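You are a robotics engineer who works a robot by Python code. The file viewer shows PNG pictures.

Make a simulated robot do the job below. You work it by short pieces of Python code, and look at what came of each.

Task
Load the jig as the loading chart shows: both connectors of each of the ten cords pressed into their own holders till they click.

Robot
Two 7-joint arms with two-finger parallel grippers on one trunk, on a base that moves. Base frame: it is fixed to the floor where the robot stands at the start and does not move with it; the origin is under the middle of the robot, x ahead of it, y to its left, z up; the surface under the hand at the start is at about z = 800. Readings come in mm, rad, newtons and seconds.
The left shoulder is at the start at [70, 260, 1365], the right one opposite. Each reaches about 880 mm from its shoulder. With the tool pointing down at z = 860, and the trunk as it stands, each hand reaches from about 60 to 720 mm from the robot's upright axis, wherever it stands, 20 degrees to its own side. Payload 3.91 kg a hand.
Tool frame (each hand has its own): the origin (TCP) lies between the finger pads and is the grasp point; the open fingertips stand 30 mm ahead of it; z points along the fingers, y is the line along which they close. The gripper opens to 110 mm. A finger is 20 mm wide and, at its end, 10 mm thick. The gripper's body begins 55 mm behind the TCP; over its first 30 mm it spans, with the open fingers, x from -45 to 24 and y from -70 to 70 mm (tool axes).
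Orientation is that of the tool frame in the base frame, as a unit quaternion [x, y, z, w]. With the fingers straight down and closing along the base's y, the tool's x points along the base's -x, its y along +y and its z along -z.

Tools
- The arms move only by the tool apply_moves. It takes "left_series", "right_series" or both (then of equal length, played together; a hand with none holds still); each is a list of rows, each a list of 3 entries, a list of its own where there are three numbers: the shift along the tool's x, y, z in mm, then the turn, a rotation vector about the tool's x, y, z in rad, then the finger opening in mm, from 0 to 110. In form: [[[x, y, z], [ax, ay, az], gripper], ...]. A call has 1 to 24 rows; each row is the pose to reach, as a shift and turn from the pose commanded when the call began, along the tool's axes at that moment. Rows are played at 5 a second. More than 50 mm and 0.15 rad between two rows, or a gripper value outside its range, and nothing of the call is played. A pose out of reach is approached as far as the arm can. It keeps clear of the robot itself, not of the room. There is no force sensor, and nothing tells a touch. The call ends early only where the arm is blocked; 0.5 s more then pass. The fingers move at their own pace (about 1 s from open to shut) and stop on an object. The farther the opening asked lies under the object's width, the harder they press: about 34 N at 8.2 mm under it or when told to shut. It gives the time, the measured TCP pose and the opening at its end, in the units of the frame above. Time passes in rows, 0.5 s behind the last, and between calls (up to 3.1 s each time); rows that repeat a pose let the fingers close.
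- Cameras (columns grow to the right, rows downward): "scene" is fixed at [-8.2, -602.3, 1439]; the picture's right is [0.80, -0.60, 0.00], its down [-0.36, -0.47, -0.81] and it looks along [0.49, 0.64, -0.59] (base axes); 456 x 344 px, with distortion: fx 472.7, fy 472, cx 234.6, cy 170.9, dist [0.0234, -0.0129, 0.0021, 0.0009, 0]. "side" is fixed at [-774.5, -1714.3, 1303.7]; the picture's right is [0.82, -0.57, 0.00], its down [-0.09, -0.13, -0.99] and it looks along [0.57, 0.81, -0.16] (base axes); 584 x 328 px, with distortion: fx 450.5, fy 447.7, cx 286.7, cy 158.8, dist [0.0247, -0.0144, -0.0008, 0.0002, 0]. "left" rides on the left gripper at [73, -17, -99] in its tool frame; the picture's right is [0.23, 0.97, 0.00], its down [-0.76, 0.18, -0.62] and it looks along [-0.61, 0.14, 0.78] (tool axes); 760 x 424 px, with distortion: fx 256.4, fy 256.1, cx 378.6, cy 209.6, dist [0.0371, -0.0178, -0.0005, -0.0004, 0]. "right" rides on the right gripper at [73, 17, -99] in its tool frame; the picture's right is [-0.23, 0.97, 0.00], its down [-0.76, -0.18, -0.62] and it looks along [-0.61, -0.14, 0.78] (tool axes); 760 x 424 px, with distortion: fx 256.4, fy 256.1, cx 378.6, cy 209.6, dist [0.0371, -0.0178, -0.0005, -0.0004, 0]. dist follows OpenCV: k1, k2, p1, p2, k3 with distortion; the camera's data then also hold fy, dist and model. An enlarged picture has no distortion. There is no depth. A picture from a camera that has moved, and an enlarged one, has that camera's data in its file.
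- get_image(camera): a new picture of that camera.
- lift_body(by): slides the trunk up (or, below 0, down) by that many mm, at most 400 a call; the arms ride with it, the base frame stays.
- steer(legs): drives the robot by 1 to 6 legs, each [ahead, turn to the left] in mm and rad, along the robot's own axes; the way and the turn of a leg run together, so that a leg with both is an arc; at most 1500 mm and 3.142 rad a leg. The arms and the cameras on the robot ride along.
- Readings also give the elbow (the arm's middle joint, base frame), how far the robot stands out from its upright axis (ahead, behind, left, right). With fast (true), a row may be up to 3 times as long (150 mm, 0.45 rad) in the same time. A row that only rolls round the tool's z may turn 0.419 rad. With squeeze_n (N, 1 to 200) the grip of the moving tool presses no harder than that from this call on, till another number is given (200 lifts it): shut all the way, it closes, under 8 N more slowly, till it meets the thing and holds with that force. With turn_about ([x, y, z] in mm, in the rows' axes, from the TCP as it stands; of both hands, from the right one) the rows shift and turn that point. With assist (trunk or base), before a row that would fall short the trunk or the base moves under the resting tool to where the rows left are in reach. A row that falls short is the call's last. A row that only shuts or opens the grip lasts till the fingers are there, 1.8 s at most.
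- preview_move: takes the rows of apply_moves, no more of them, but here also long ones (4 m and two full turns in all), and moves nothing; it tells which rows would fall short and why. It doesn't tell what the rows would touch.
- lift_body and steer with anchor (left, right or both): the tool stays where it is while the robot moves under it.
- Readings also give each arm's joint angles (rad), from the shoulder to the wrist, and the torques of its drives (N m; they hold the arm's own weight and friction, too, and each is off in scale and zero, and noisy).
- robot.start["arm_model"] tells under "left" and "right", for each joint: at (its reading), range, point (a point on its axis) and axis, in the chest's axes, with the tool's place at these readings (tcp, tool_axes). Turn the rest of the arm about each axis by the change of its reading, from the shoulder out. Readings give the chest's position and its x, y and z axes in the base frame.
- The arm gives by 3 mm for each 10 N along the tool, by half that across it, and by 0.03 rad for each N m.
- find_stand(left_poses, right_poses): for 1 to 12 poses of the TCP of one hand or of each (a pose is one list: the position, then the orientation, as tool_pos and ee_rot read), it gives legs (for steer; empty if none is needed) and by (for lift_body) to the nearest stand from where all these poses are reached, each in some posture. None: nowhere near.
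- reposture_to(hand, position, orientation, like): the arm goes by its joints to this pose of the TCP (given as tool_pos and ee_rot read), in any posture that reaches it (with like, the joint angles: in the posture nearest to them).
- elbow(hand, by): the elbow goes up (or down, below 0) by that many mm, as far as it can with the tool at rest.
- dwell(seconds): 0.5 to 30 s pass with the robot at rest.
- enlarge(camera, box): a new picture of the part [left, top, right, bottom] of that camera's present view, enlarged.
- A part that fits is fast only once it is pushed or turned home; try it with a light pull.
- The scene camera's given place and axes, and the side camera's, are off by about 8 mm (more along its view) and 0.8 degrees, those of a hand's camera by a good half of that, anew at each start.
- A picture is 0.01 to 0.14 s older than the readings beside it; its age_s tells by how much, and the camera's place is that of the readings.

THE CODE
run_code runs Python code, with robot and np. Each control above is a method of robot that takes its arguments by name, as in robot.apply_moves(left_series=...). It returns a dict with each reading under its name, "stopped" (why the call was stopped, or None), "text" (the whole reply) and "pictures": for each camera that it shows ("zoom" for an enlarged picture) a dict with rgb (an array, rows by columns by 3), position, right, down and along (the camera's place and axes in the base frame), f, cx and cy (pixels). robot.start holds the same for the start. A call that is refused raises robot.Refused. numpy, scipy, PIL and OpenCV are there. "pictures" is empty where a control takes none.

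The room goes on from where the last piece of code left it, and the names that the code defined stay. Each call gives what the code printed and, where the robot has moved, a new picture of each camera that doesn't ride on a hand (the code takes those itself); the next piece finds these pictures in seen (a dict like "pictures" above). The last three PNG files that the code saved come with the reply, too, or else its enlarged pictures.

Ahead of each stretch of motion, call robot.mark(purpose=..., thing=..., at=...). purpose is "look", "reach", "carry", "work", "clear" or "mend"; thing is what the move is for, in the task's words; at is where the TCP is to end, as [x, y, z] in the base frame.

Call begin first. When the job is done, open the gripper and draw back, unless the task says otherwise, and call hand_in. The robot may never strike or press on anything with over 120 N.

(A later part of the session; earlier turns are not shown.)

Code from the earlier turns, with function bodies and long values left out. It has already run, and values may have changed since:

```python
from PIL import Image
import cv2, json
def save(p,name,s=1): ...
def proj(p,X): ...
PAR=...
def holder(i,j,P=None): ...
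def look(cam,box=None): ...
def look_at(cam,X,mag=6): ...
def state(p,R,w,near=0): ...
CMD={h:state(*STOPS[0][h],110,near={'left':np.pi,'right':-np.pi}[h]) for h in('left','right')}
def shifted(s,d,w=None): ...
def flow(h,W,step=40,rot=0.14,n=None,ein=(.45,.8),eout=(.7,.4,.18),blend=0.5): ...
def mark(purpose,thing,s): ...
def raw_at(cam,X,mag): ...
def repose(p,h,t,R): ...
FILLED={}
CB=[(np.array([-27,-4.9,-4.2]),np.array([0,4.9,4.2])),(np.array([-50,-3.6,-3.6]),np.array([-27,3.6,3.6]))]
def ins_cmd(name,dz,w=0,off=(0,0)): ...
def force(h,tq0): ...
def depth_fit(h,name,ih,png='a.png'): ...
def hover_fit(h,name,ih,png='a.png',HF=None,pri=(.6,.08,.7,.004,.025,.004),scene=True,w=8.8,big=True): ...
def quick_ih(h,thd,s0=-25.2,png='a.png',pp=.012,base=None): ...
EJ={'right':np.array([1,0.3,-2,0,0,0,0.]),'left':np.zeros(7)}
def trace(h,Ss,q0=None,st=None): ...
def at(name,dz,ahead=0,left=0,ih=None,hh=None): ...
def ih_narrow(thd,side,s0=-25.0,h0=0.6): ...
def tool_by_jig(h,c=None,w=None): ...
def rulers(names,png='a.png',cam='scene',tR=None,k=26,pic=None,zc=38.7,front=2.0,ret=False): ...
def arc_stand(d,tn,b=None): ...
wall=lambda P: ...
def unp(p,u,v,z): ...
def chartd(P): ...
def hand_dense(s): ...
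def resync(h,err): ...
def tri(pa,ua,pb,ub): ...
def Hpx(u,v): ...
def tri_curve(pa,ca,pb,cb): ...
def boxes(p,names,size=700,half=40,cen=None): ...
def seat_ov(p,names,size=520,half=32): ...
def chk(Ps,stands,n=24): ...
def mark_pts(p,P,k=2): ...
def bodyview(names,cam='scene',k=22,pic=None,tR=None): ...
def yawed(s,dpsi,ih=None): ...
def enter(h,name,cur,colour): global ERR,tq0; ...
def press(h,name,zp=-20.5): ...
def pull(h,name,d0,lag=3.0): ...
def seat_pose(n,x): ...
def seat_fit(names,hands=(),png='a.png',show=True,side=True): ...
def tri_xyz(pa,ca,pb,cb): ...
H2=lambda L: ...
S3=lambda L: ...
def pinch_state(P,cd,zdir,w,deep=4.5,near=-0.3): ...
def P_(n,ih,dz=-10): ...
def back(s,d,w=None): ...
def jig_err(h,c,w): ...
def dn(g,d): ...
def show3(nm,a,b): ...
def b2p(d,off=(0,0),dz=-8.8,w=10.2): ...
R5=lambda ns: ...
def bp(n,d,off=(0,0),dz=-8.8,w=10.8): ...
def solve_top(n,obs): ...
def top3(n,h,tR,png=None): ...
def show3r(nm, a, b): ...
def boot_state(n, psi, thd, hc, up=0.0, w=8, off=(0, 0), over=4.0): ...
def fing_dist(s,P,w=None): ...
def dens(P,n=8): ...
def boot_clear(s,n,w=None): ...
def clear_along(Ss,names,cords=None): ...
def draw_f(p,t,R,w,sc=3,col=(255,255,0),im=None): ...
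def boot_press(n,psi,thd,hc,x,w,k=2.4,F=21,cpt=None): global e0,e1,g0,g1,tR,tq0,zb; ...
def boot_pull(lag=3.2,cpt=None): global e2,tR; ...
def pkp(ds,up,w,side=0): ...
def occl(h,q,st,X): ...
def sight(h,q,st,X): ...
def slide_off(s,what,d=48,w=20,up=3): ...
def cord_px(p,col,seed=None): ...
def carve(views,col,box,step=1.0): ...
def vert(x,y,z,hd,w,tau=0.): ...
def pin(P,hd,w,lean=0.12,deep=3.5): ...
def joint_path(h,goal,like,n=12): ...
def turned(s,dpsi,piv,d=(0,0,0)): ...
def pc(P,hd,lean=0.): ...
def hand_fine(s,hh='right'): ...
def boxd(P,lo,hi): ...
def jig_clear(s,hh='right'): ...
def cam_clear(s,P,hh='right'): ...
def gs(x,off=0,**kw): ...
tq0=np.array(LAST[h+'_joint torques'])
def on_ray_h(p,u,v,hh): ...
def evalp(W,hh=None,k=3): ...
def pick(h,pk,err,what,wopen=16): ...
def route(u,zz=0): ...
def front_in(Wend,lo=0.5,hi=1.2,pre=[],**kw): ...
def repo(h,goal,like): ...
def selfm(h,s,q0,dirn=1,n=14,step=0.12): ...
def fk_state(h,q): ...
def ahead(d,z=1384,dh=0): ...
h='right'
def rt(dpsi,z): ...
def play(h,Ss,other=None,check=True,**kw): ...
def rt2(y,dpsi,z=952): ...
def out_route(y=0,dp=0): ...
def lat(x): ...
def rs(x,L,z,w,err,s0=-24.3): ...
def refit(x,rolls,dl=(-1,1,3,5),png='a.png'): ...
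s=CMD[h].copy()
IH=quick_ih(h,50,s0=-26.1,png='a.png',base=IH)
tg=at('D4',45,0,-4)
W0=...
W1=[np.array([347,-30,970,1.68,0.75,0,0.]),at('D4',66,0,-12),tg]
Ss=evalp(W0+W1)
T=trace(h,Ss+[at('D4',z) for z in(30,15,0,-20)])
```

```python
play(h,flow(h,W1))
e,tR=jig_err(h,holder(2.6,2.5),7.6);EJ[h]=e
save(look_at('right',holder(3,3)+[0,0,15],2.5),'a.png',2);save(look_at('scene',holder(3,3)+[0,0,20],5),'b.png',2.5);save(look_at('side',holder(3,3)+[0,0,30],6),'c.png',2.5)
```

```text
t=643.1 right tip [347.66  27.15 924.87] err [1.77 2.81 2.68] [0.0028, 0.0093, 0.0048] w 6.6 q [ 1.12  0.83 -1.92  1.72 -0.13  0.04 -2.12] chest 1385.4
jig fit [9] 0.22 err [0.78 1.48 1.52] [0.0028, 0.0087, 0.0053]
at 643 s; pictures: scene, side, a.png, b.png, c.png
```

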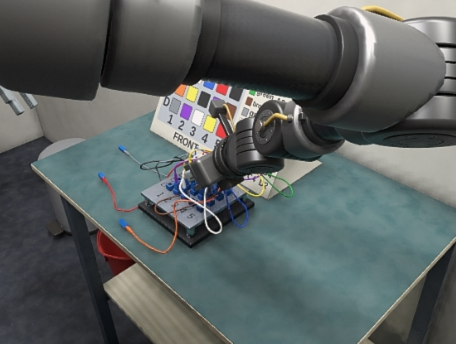

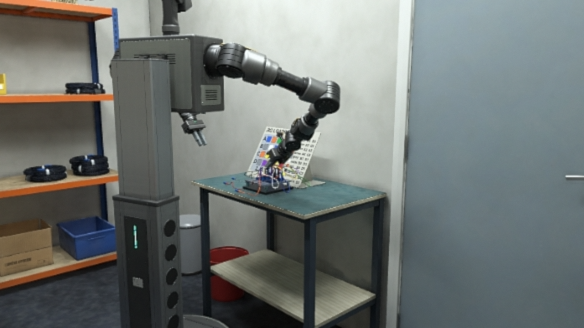

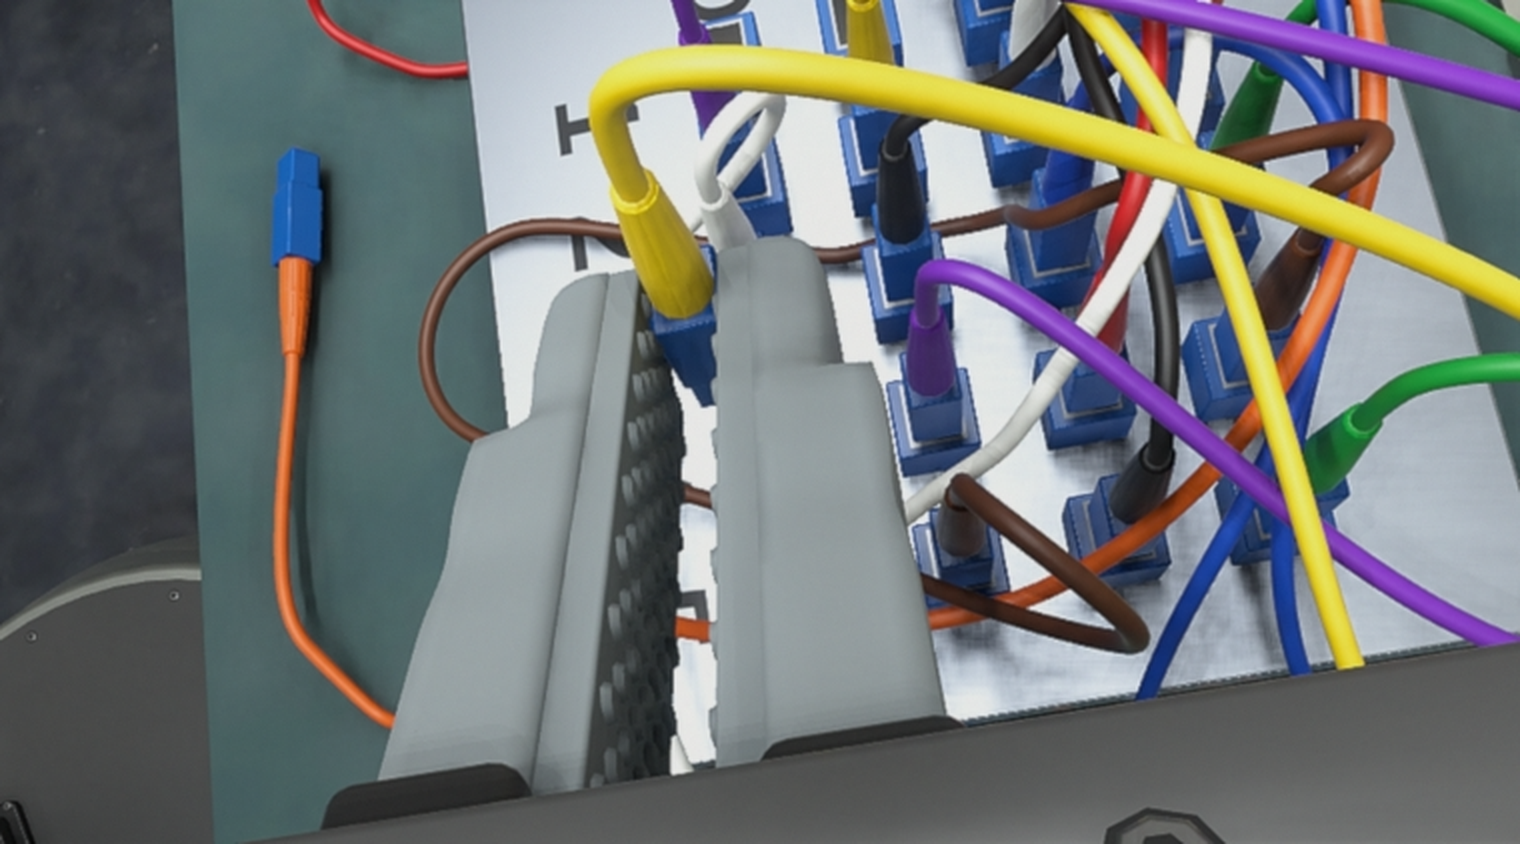

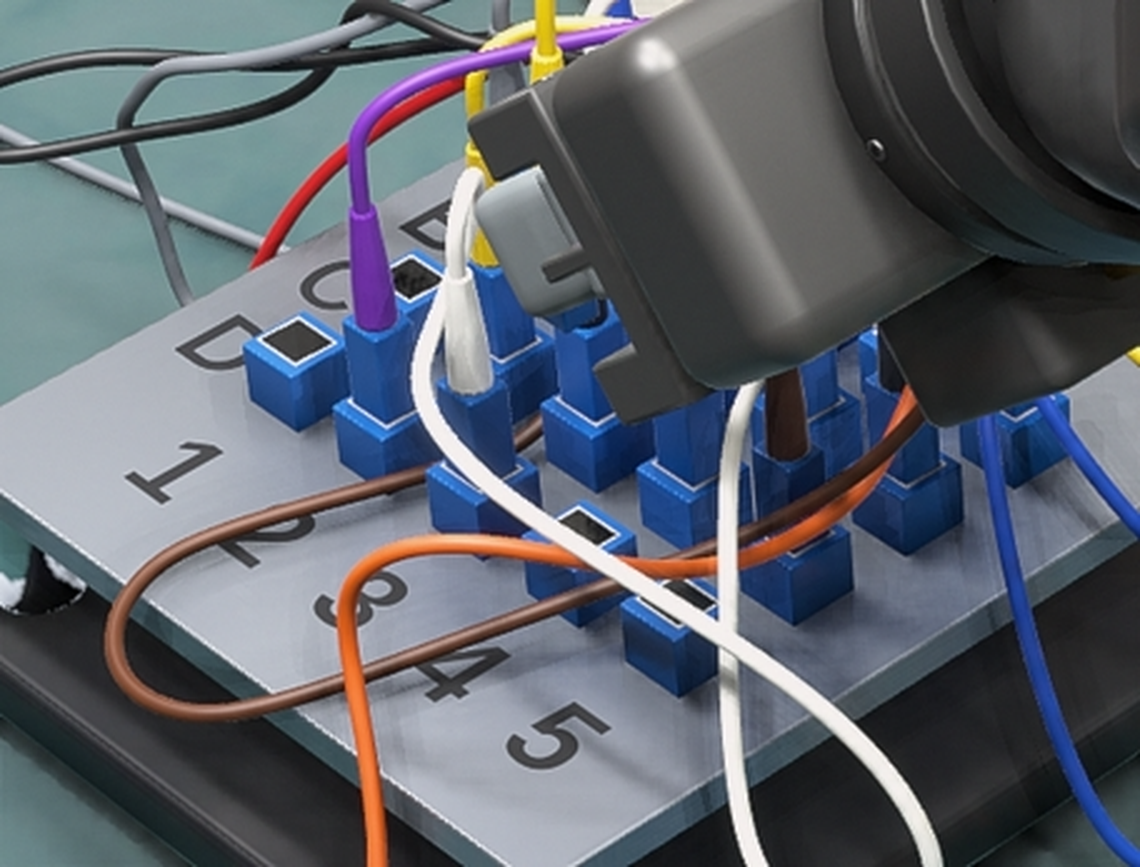

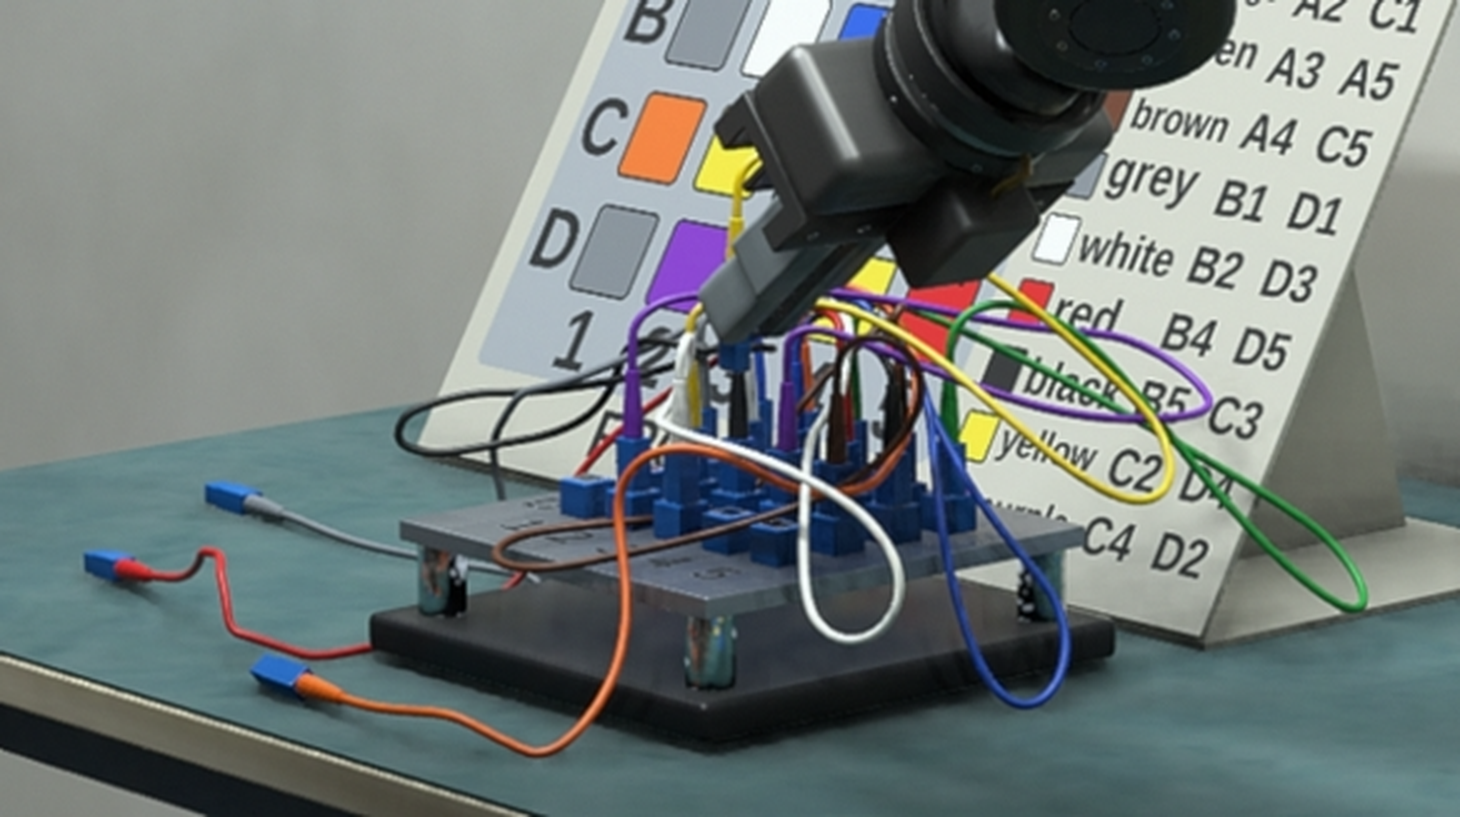

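```python
ALLM=True
def mouth_pts(n=4):
    a=PAR['jig'][3];ex=np.array([np.cos(a),np.sin(a),0]);ey=np.array([-np.sin(a),np.cos(a),0]);P=[];T=[];ID=[]
    for i in range(4):
        for j in range(5):
            if 'ABCD'[i]+str(j+1) in FILLED and (not ALLM or i==0): continue
            c=holder(i,j)
            for t in np.linspace(-.7,.7,n):
                for s in(1,-1):
                    P+=[c+s*4.22*ex+t*4.95*ey,c+s*4.95*ey+t*4.22*ex];T+=[ey,ex];ID+=[i*5+j]*2
    return np.array(P).reshape(-1,3),np.array(T).reshape(-1,3),np.array(ID)
print(CB)
tR,best=tool_by_jig(h,holder(2.2,2.5),7.6);e=state(*tR,0,CMD[h][3])-CMD[h];print(best[1:3],np.round(e,4))
z=repose(raw_at(h,holder(2.2,2.5),2.4),h,*tR);im=cv2.resize(z['rgb'],None,fx=2,fy=2,interpolation=cv2.INTER_CUBIC)
for u,v in proj(z,best[3]): cv2.circle(im,(int(round(2*u+.5)),int(round(2*v+.5))),2,(255,0,0),-1)
Image.fromarray(im).save('a.png')
```

```text
[(array([-27. ,  -4.9,  -4.2]), array([0. , 4.9, 4.2])), (array([-50. ,  -3.6,  -3.6]), array([-27. ,   3.6,   3.6]))]
([36], 0.18245768775005627) [0.82 1.   1.97 0.   0.01 0.01 0.  ]
at 643 s; pictures: a.png
```

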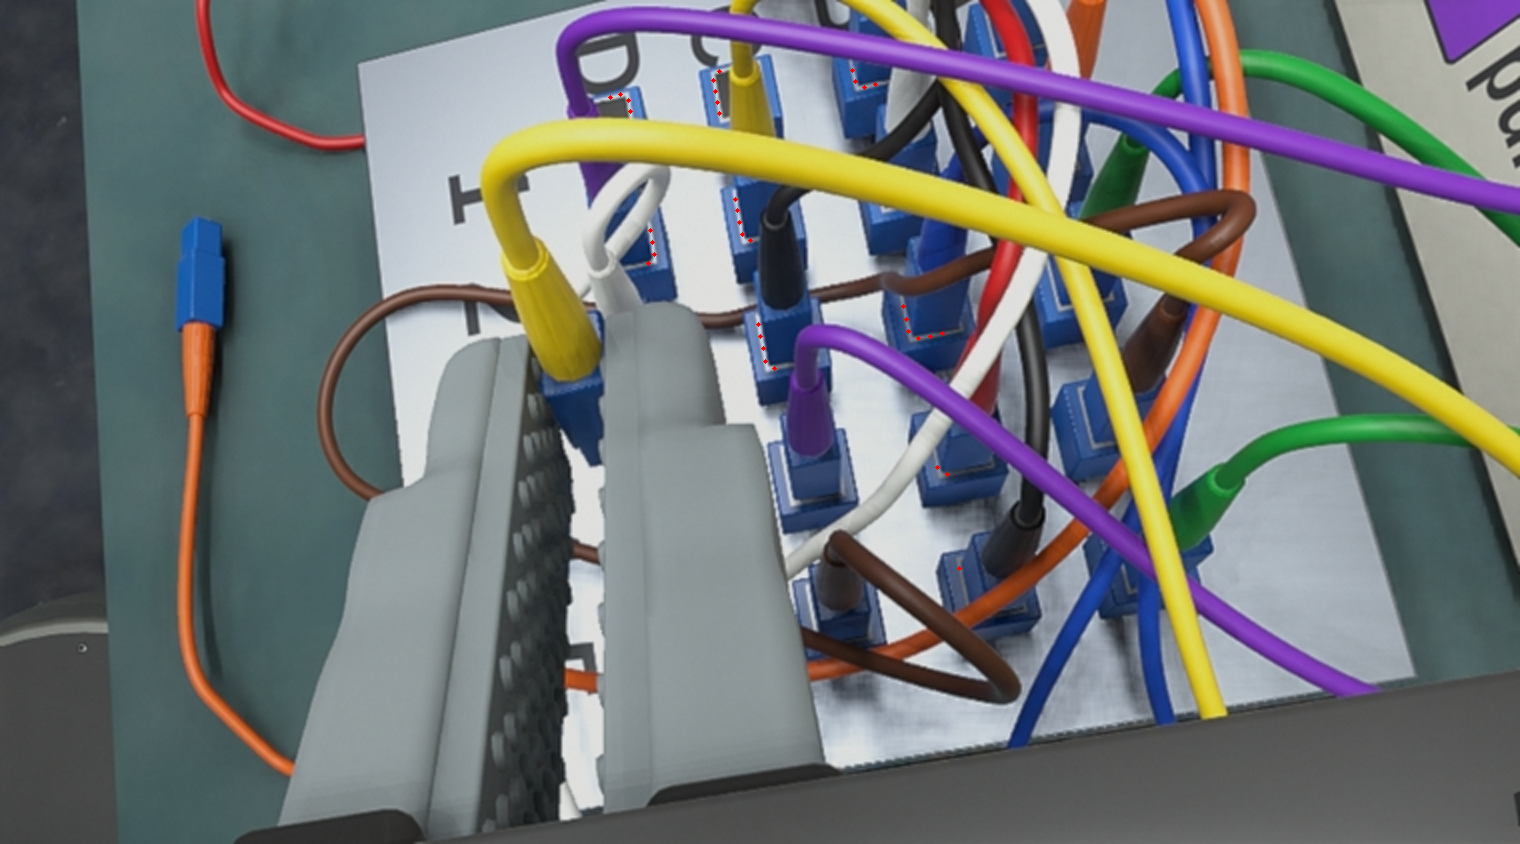

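```python
e[6]=0;EJ[h]=e
tg=at('D4',6.5)
mark('carry','yellow connector to D4',tg)
play(h,flow(h,[at('D4',28,-1,-0.5),tg],step=14))
IH,cur=hover_fit(h,'D4',IH,jc=holder(2.2,2.5))
save(look_at('right',holder(3,3)+[0,0,15],2.5),'b.png',2);save(look_at('side',holder(3,3)+[0,0,30],6),'c.png',2.5)
```

```text
t=644.5 right tip [348.28  34.21 883.32] err [1.23 3.7  1.6 ] [-0.0005, 0.0101, 0.0058] w 6.6 q [ 1.04  0.76 -1.92  1.59 -0.08  0.08 -2.15] chest 1385.4
tool corr [-0.17 -1.54  0.45] [-0.0007, 0.0005, 0.0011] [41, 11] 0.13
in hand d [ 0.16  0.05 -0.23] [0.0, 0.006, -0.005] depth -0.55 [44, 53, 15] 0.29 slant 50.70 deg, finger corner s -26.46 h 0.48, nose y -0.18, yaw -0.30 roll 0.00
NOSE from D4 ahead 0.19 left 1.21 up 6.97 | tilt about ahead 0.004 left 0.011 up 0.001
at 645 s; pictures: scene, side, a.png, b.png, c.png
```

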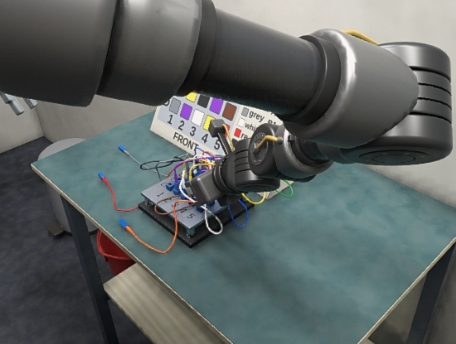

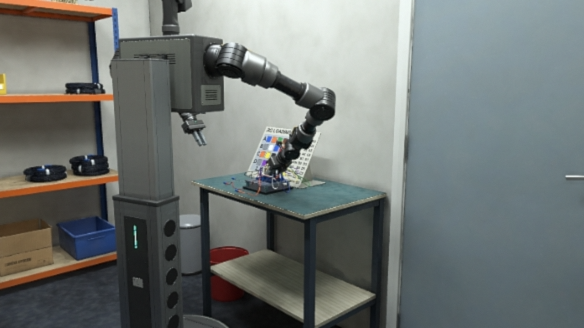

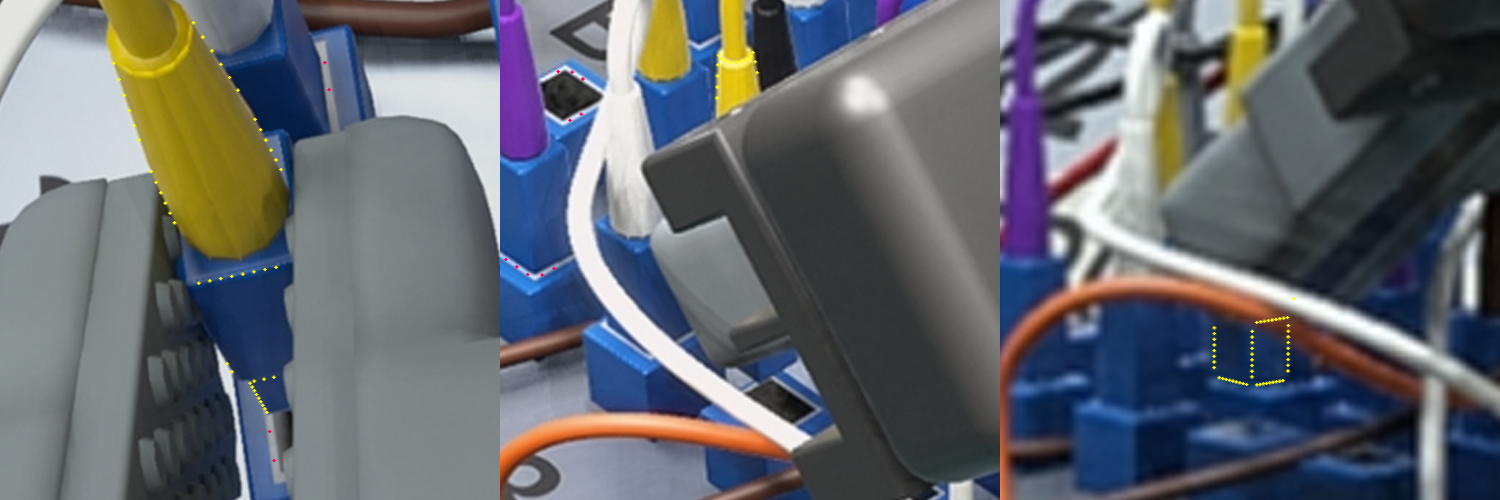

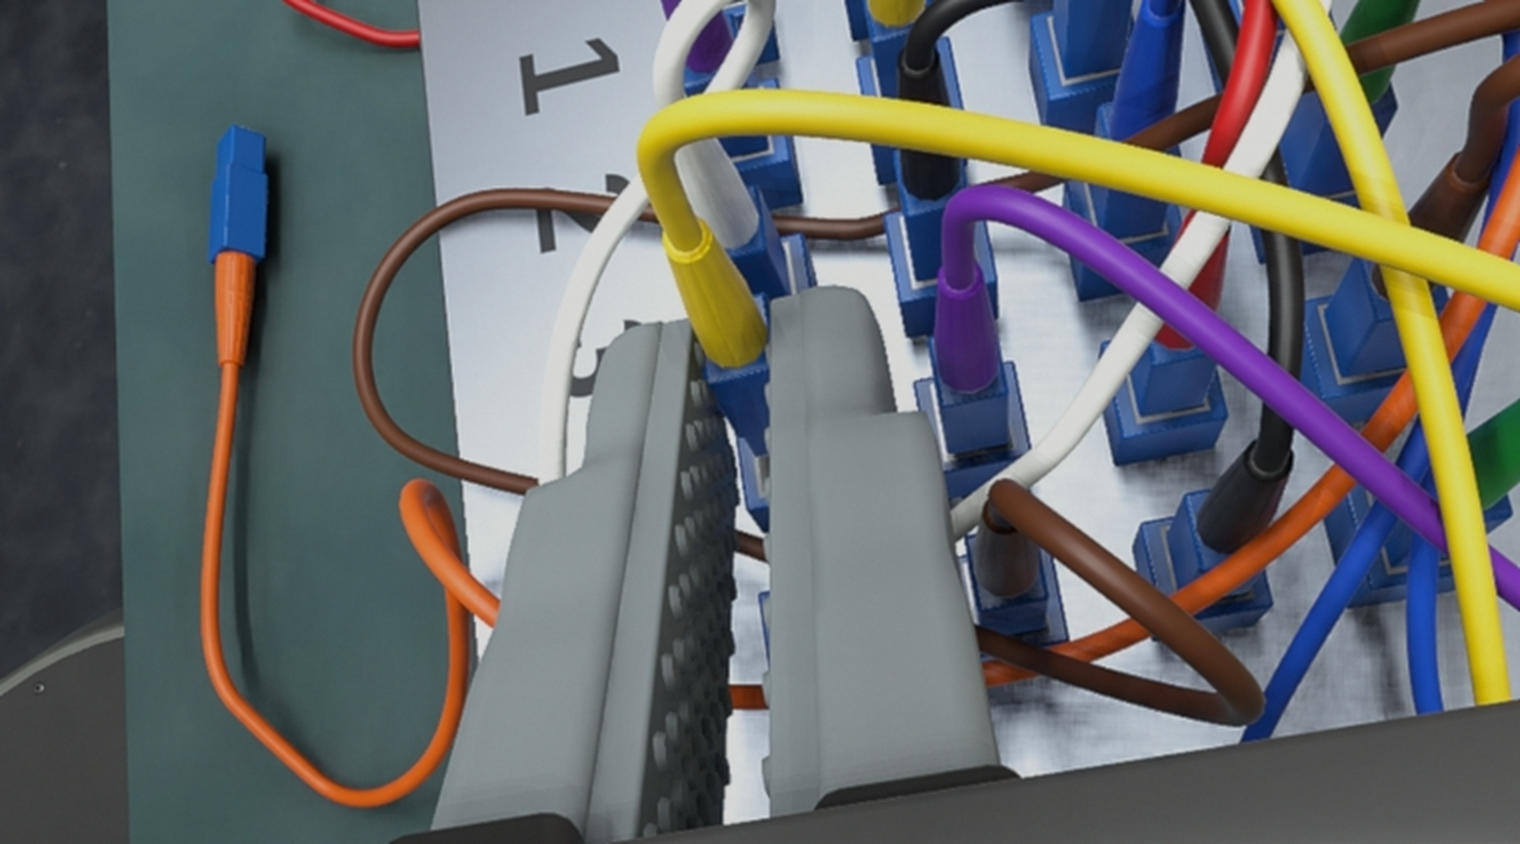

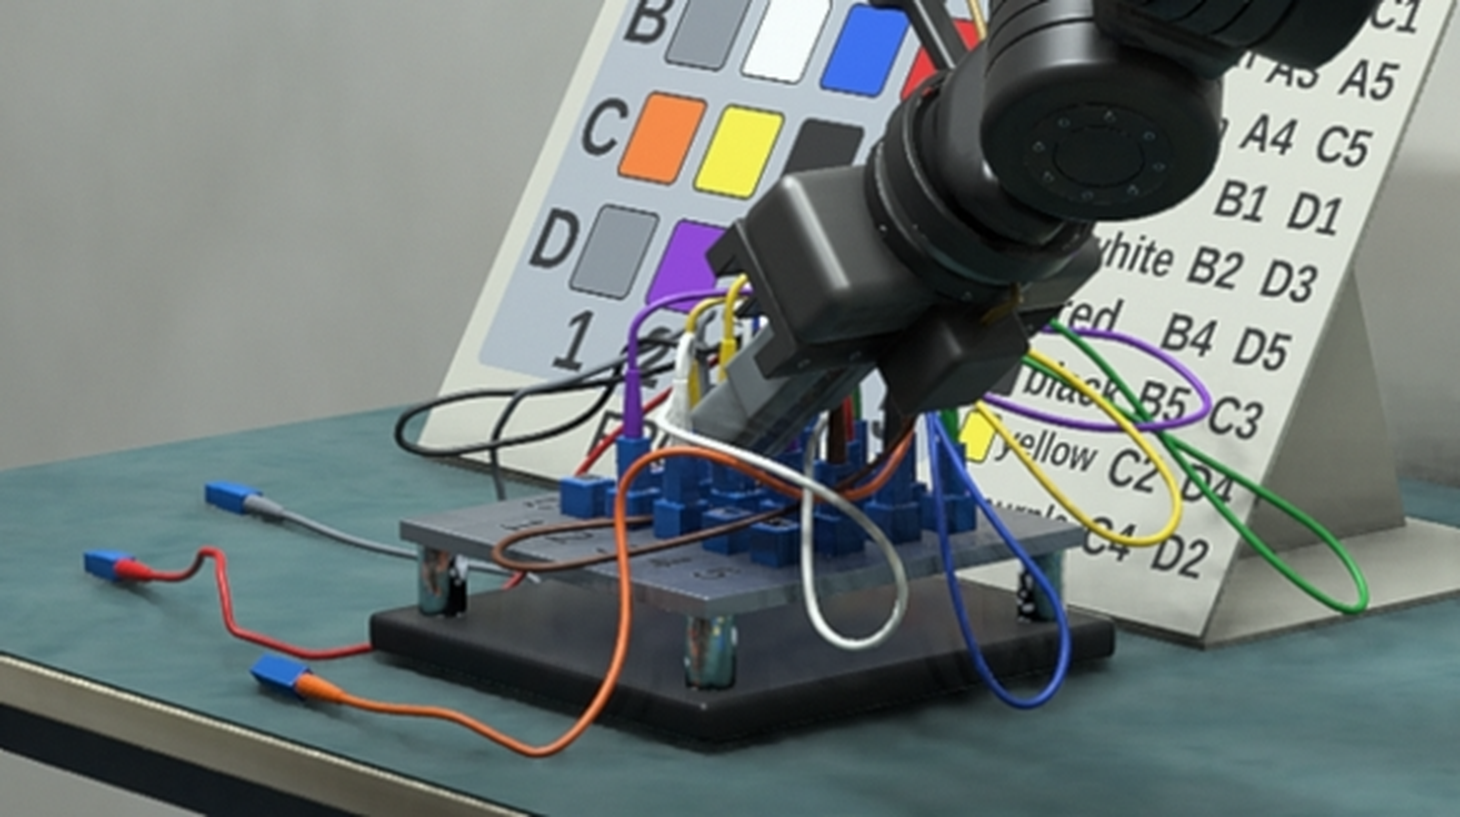

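```python
ok=enter(h,'D4',cur,'yellow');print(ok)
if ok: d0=press(h,'D4',-18.5)
save(look_at('right',holder(2.5,3.5)+[0,0,15],3),'a.png',2)
```

```text
t=646.0 right tip [347.36  33.55 875.12] err [0.56 4.22 4.86] [-0.002, 0.0125, 0.0027] w 6.6 q [ 1.02  0.75 -1.92  1.58 -0.06  0.08 -2.17] chest 1385.5
force [-2.58 -1.06 -3.08]
nose from D4 ahead -0.07 left 0.25 up -2.63 | tilt 0.002 -0.003 -0.003 [41, 15] 0.19 lag [-0.15  0.19  1.86]
True
t=647.4 right tip [349.    31.36 868.02] err [ 2.2   2.03 11.76] [-0.0035, 0.0248, -0.0023] w 6.6 q [ 1.    0.74 -1.91  1.54 -0.04  0.1  -2.19] chest 1385.0
force [ -1.85   1.89 -16.13]
nose from D4 ahead 0.10 left 0.27 up -10.47 | tilt 0.014 -0.008 -0.005 [46, 17] 0.2 lag [-0.07  0.    8.  ]
at 647 s; pictures: scene, side, b.png, c.png, a.png
```

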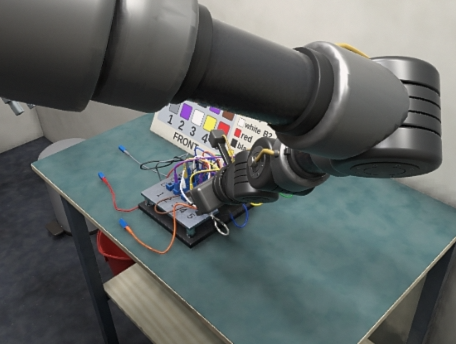

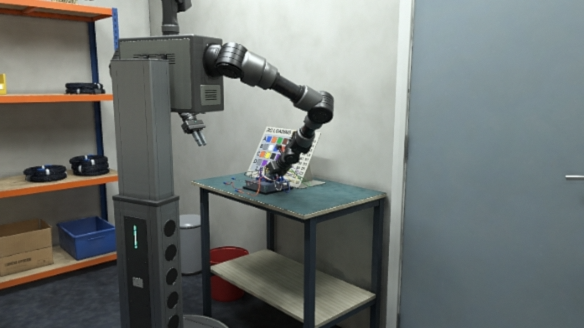

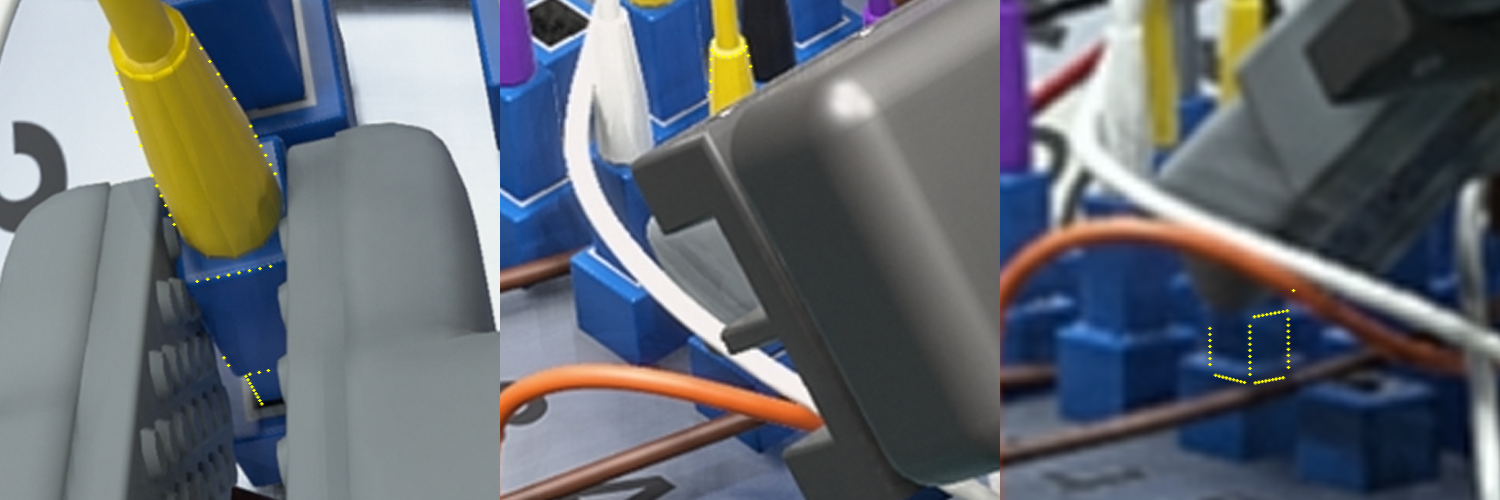

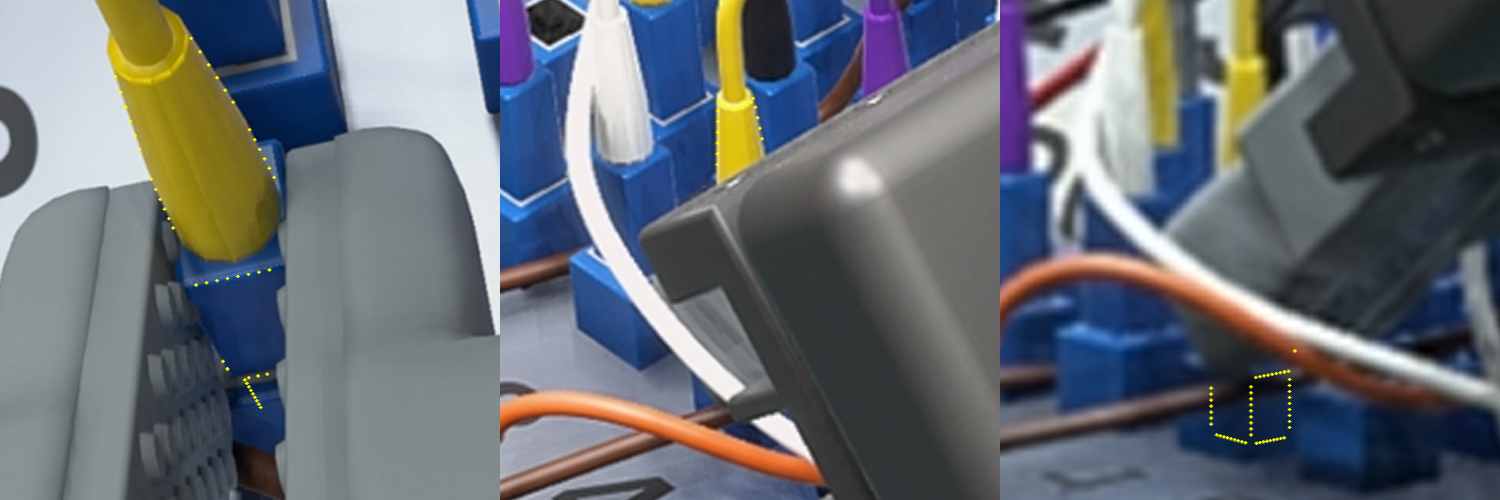

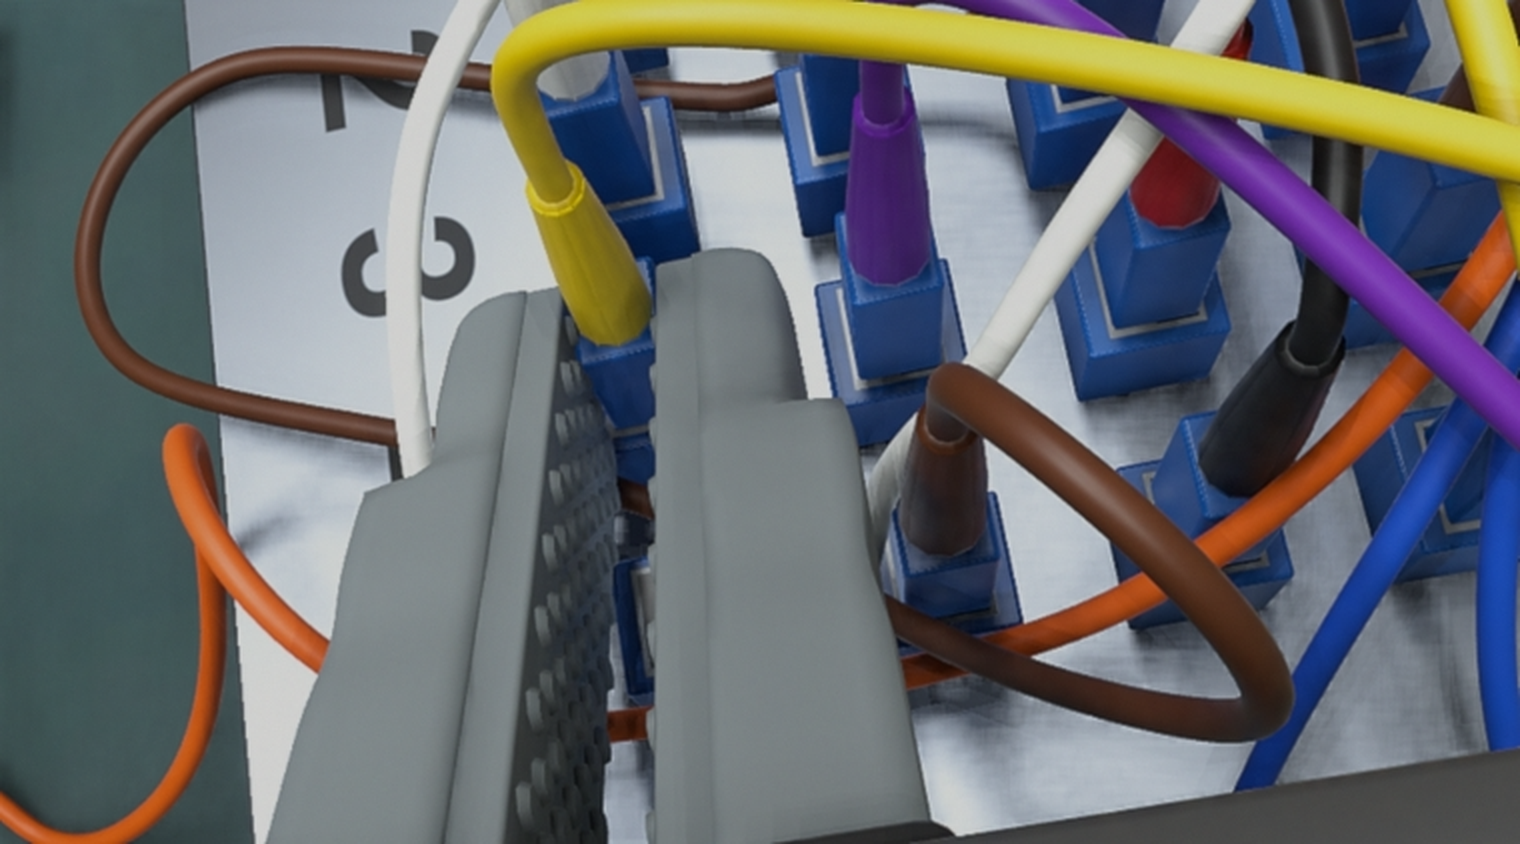

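```python
play(h,[ins_cmd('D4',z) for z in(-20,-21.5,-22,-22)],check=False);print('force',force(h,tq0));d0=depth_fit(h,'D4',IH,'c.png')[0]
```

```text
t=648.3 right tip [347.24  35.01 866.38] err [ 0.44  5.68 13.62] [-0.0038, 0.0332, -0.0028] w 6.6 q [ 1.    0.74 -1.91  1.53 -0.04  0.11 -2.19] chest 1385.1
force [ -2.16   3.85 -23.02]
nose from D4 ahead 0.01 left 0.63 up -10.99 | tilt 0.022 -0.008 -0.003 [45, 17] 0.19 lag [-0.17  0.2  10.96]
at 648 s; pictures: scene, side, c.png
```

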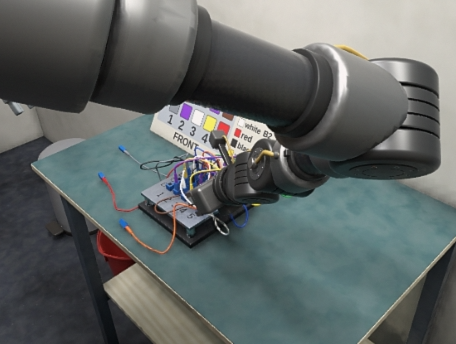

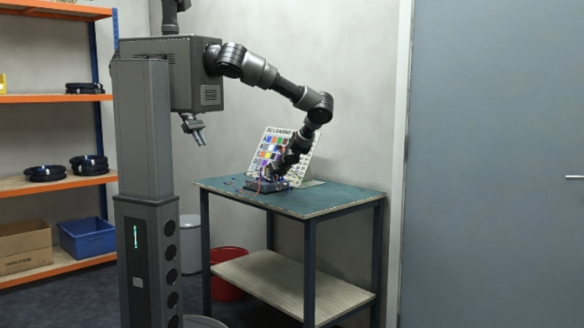

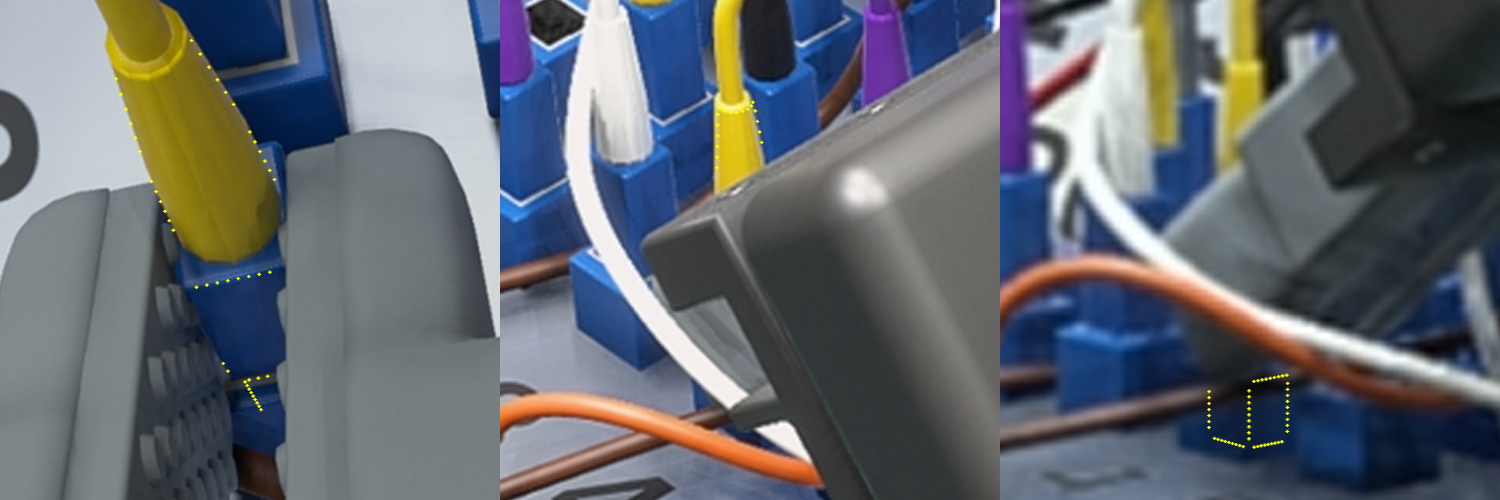

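```python
d1=pull(h,'D4',d0,3.9)
```

```text
t=649.3 right tip [347.77  33.62 866.78] err [ 0.97  4.3  -0.9 ] [-0.0031, 0.002, 0.0037] w 6.6 q [ 1.03  0.74 -1.95  1.57 -0.05  0.07 -2.16] chest 1382.2
force [-1.14 -0.68  4.57]
nose from D4 ahead -0.04 left 0.39 up -10.84 | tilt -0.008 -0.003 -0.005 [44, 17] 0.19 lag [-0.17  0.52 -3.73]
rise 0.15
at 649 s; pictures: scene, side, a.png
```

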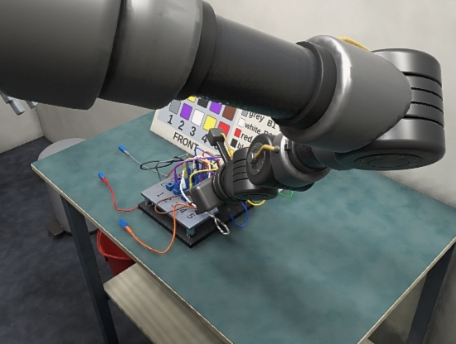

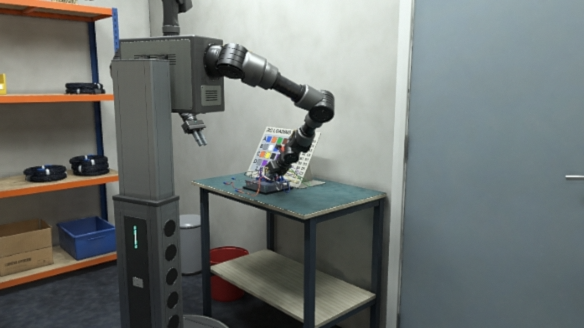

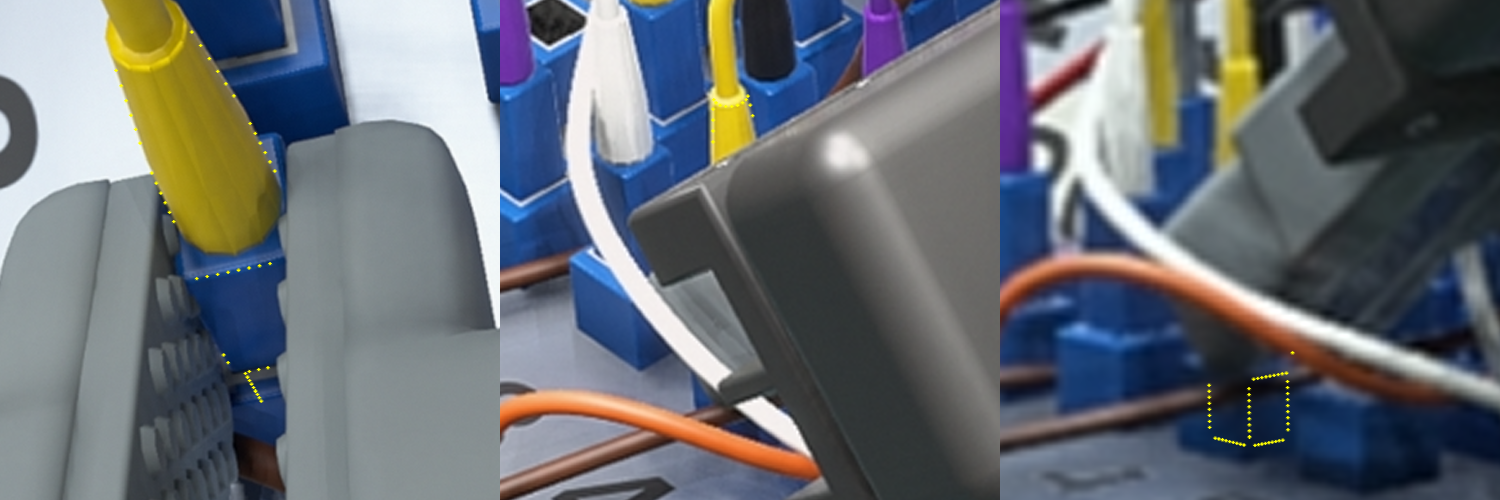

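```python
play(h,[ins_cmd('D4',d0[2]+4.7),ins_cmd('D4',d0[2]+5.3)],check=False);print('force',force(h,tq0));d=depth_fit(h,'D4',IH,'a.png')[0];print('rise %.2f'%(d[2]-d0[2]))
```

```text
t=649.9 right tip [347.49  33.77 866.62] err [ 0.69  4.44 -2.45] [-0.0025, -0.0016, 0.006] w 6.6 q [ 1.03  0.74 -1.95  1.57 -0.05  0.07 -2.16] chest 1382.3
force [-1.37 -3.48 12.99]
nose from D4 ahead -0.07 left 0.35 up -10.56 | tilt -0.011 -0.000 -0.004 [42, 17] 0.17 lag [-0.15  0.55 -4.85]
rise 0.43
at 650 s; pictures: scene, side, a.png
```

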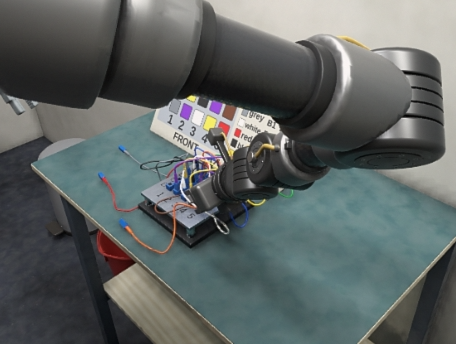

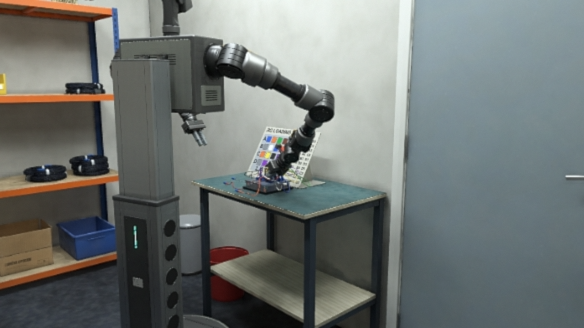

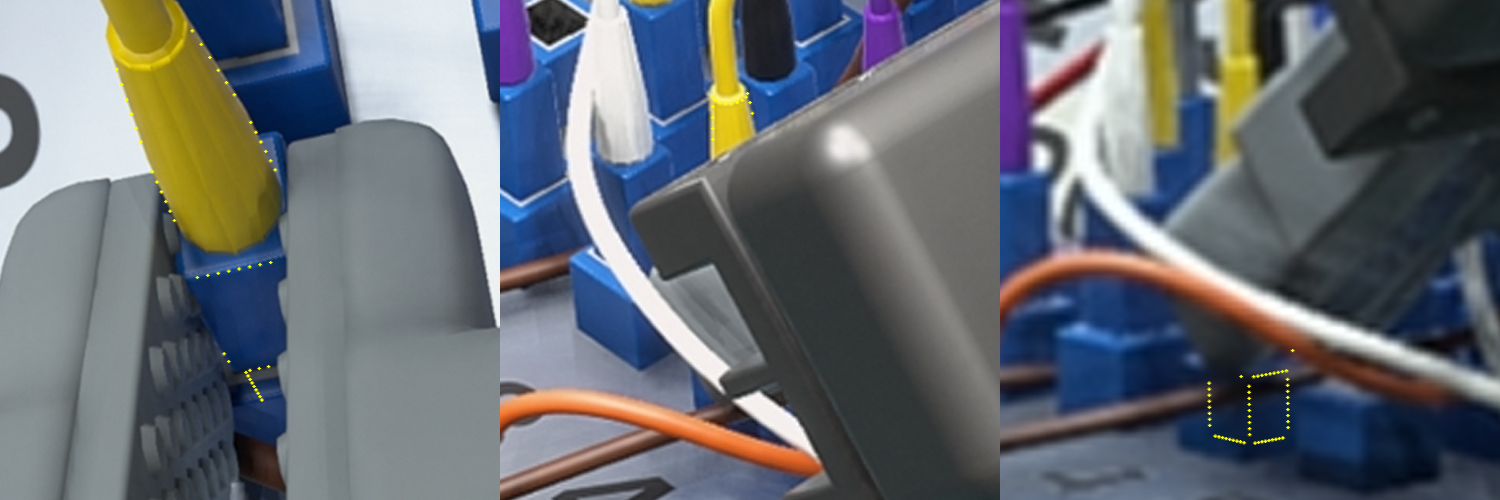

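```python
FILLED['D4']='yellow'
play(h,[ins_cmd('D4',d0[2]+z) for z in(1,-3.5,-5,-2.5)],check=False)
s=ins_cmd('D4',d0[2]+0.6)
slide_off(s,'yellow connector in D4',d=50,w=0,up=8)
e,tR=jig_err(h,holder(2.2,2.5),0.5)
save(look_at('right',holder(2,2.5)+[0,0,20],2.2),'a.png',2)
rulers(['B2','B3','B4','B5','C2','C3','C4','C5','D2','D3','D4'],'b.png',cam='right',tR=tR)
rulers(['B2','B3','B4','B5','C2','C3','C4','C5','D2','D3','D4'],'c.png')
```

```text
t=651.0 right tip [346.84  33.56 867.8 ] err [0.04 4.24 6.52] [-0.0015, 0.0161, 0.0015] w 6.6 q [ 1.02  0.74 -1.94  1.55 -0.04  0.09 -2.17] chest 1382.6
t=652.2 right tip [347.81  33.99 867.29] err [1.01 4.66 2.92] [-0.0054, 0.009, 0.0005] w 7.8 q [ 1.03  0.74 -1.94  1.56 -0.04  0.08 -2.17] chest 1383.5
t=654.3 right tip [351.49  -4.87 906.39] err [0.12 3.92 1.99] [0.0008, 0.0073, 0.0058] w 0.0 q [ 1.09  0.87 -1.94  1.7  -0.09  0.08 -2.17] chest 1383.4
jig fit [59] 0.27 err [0.57 2.32 1.72] [-0.0001, 0.0078, 0.0062]
at 654 s; pictures: scene, side, a.png, b.png, c.png
```

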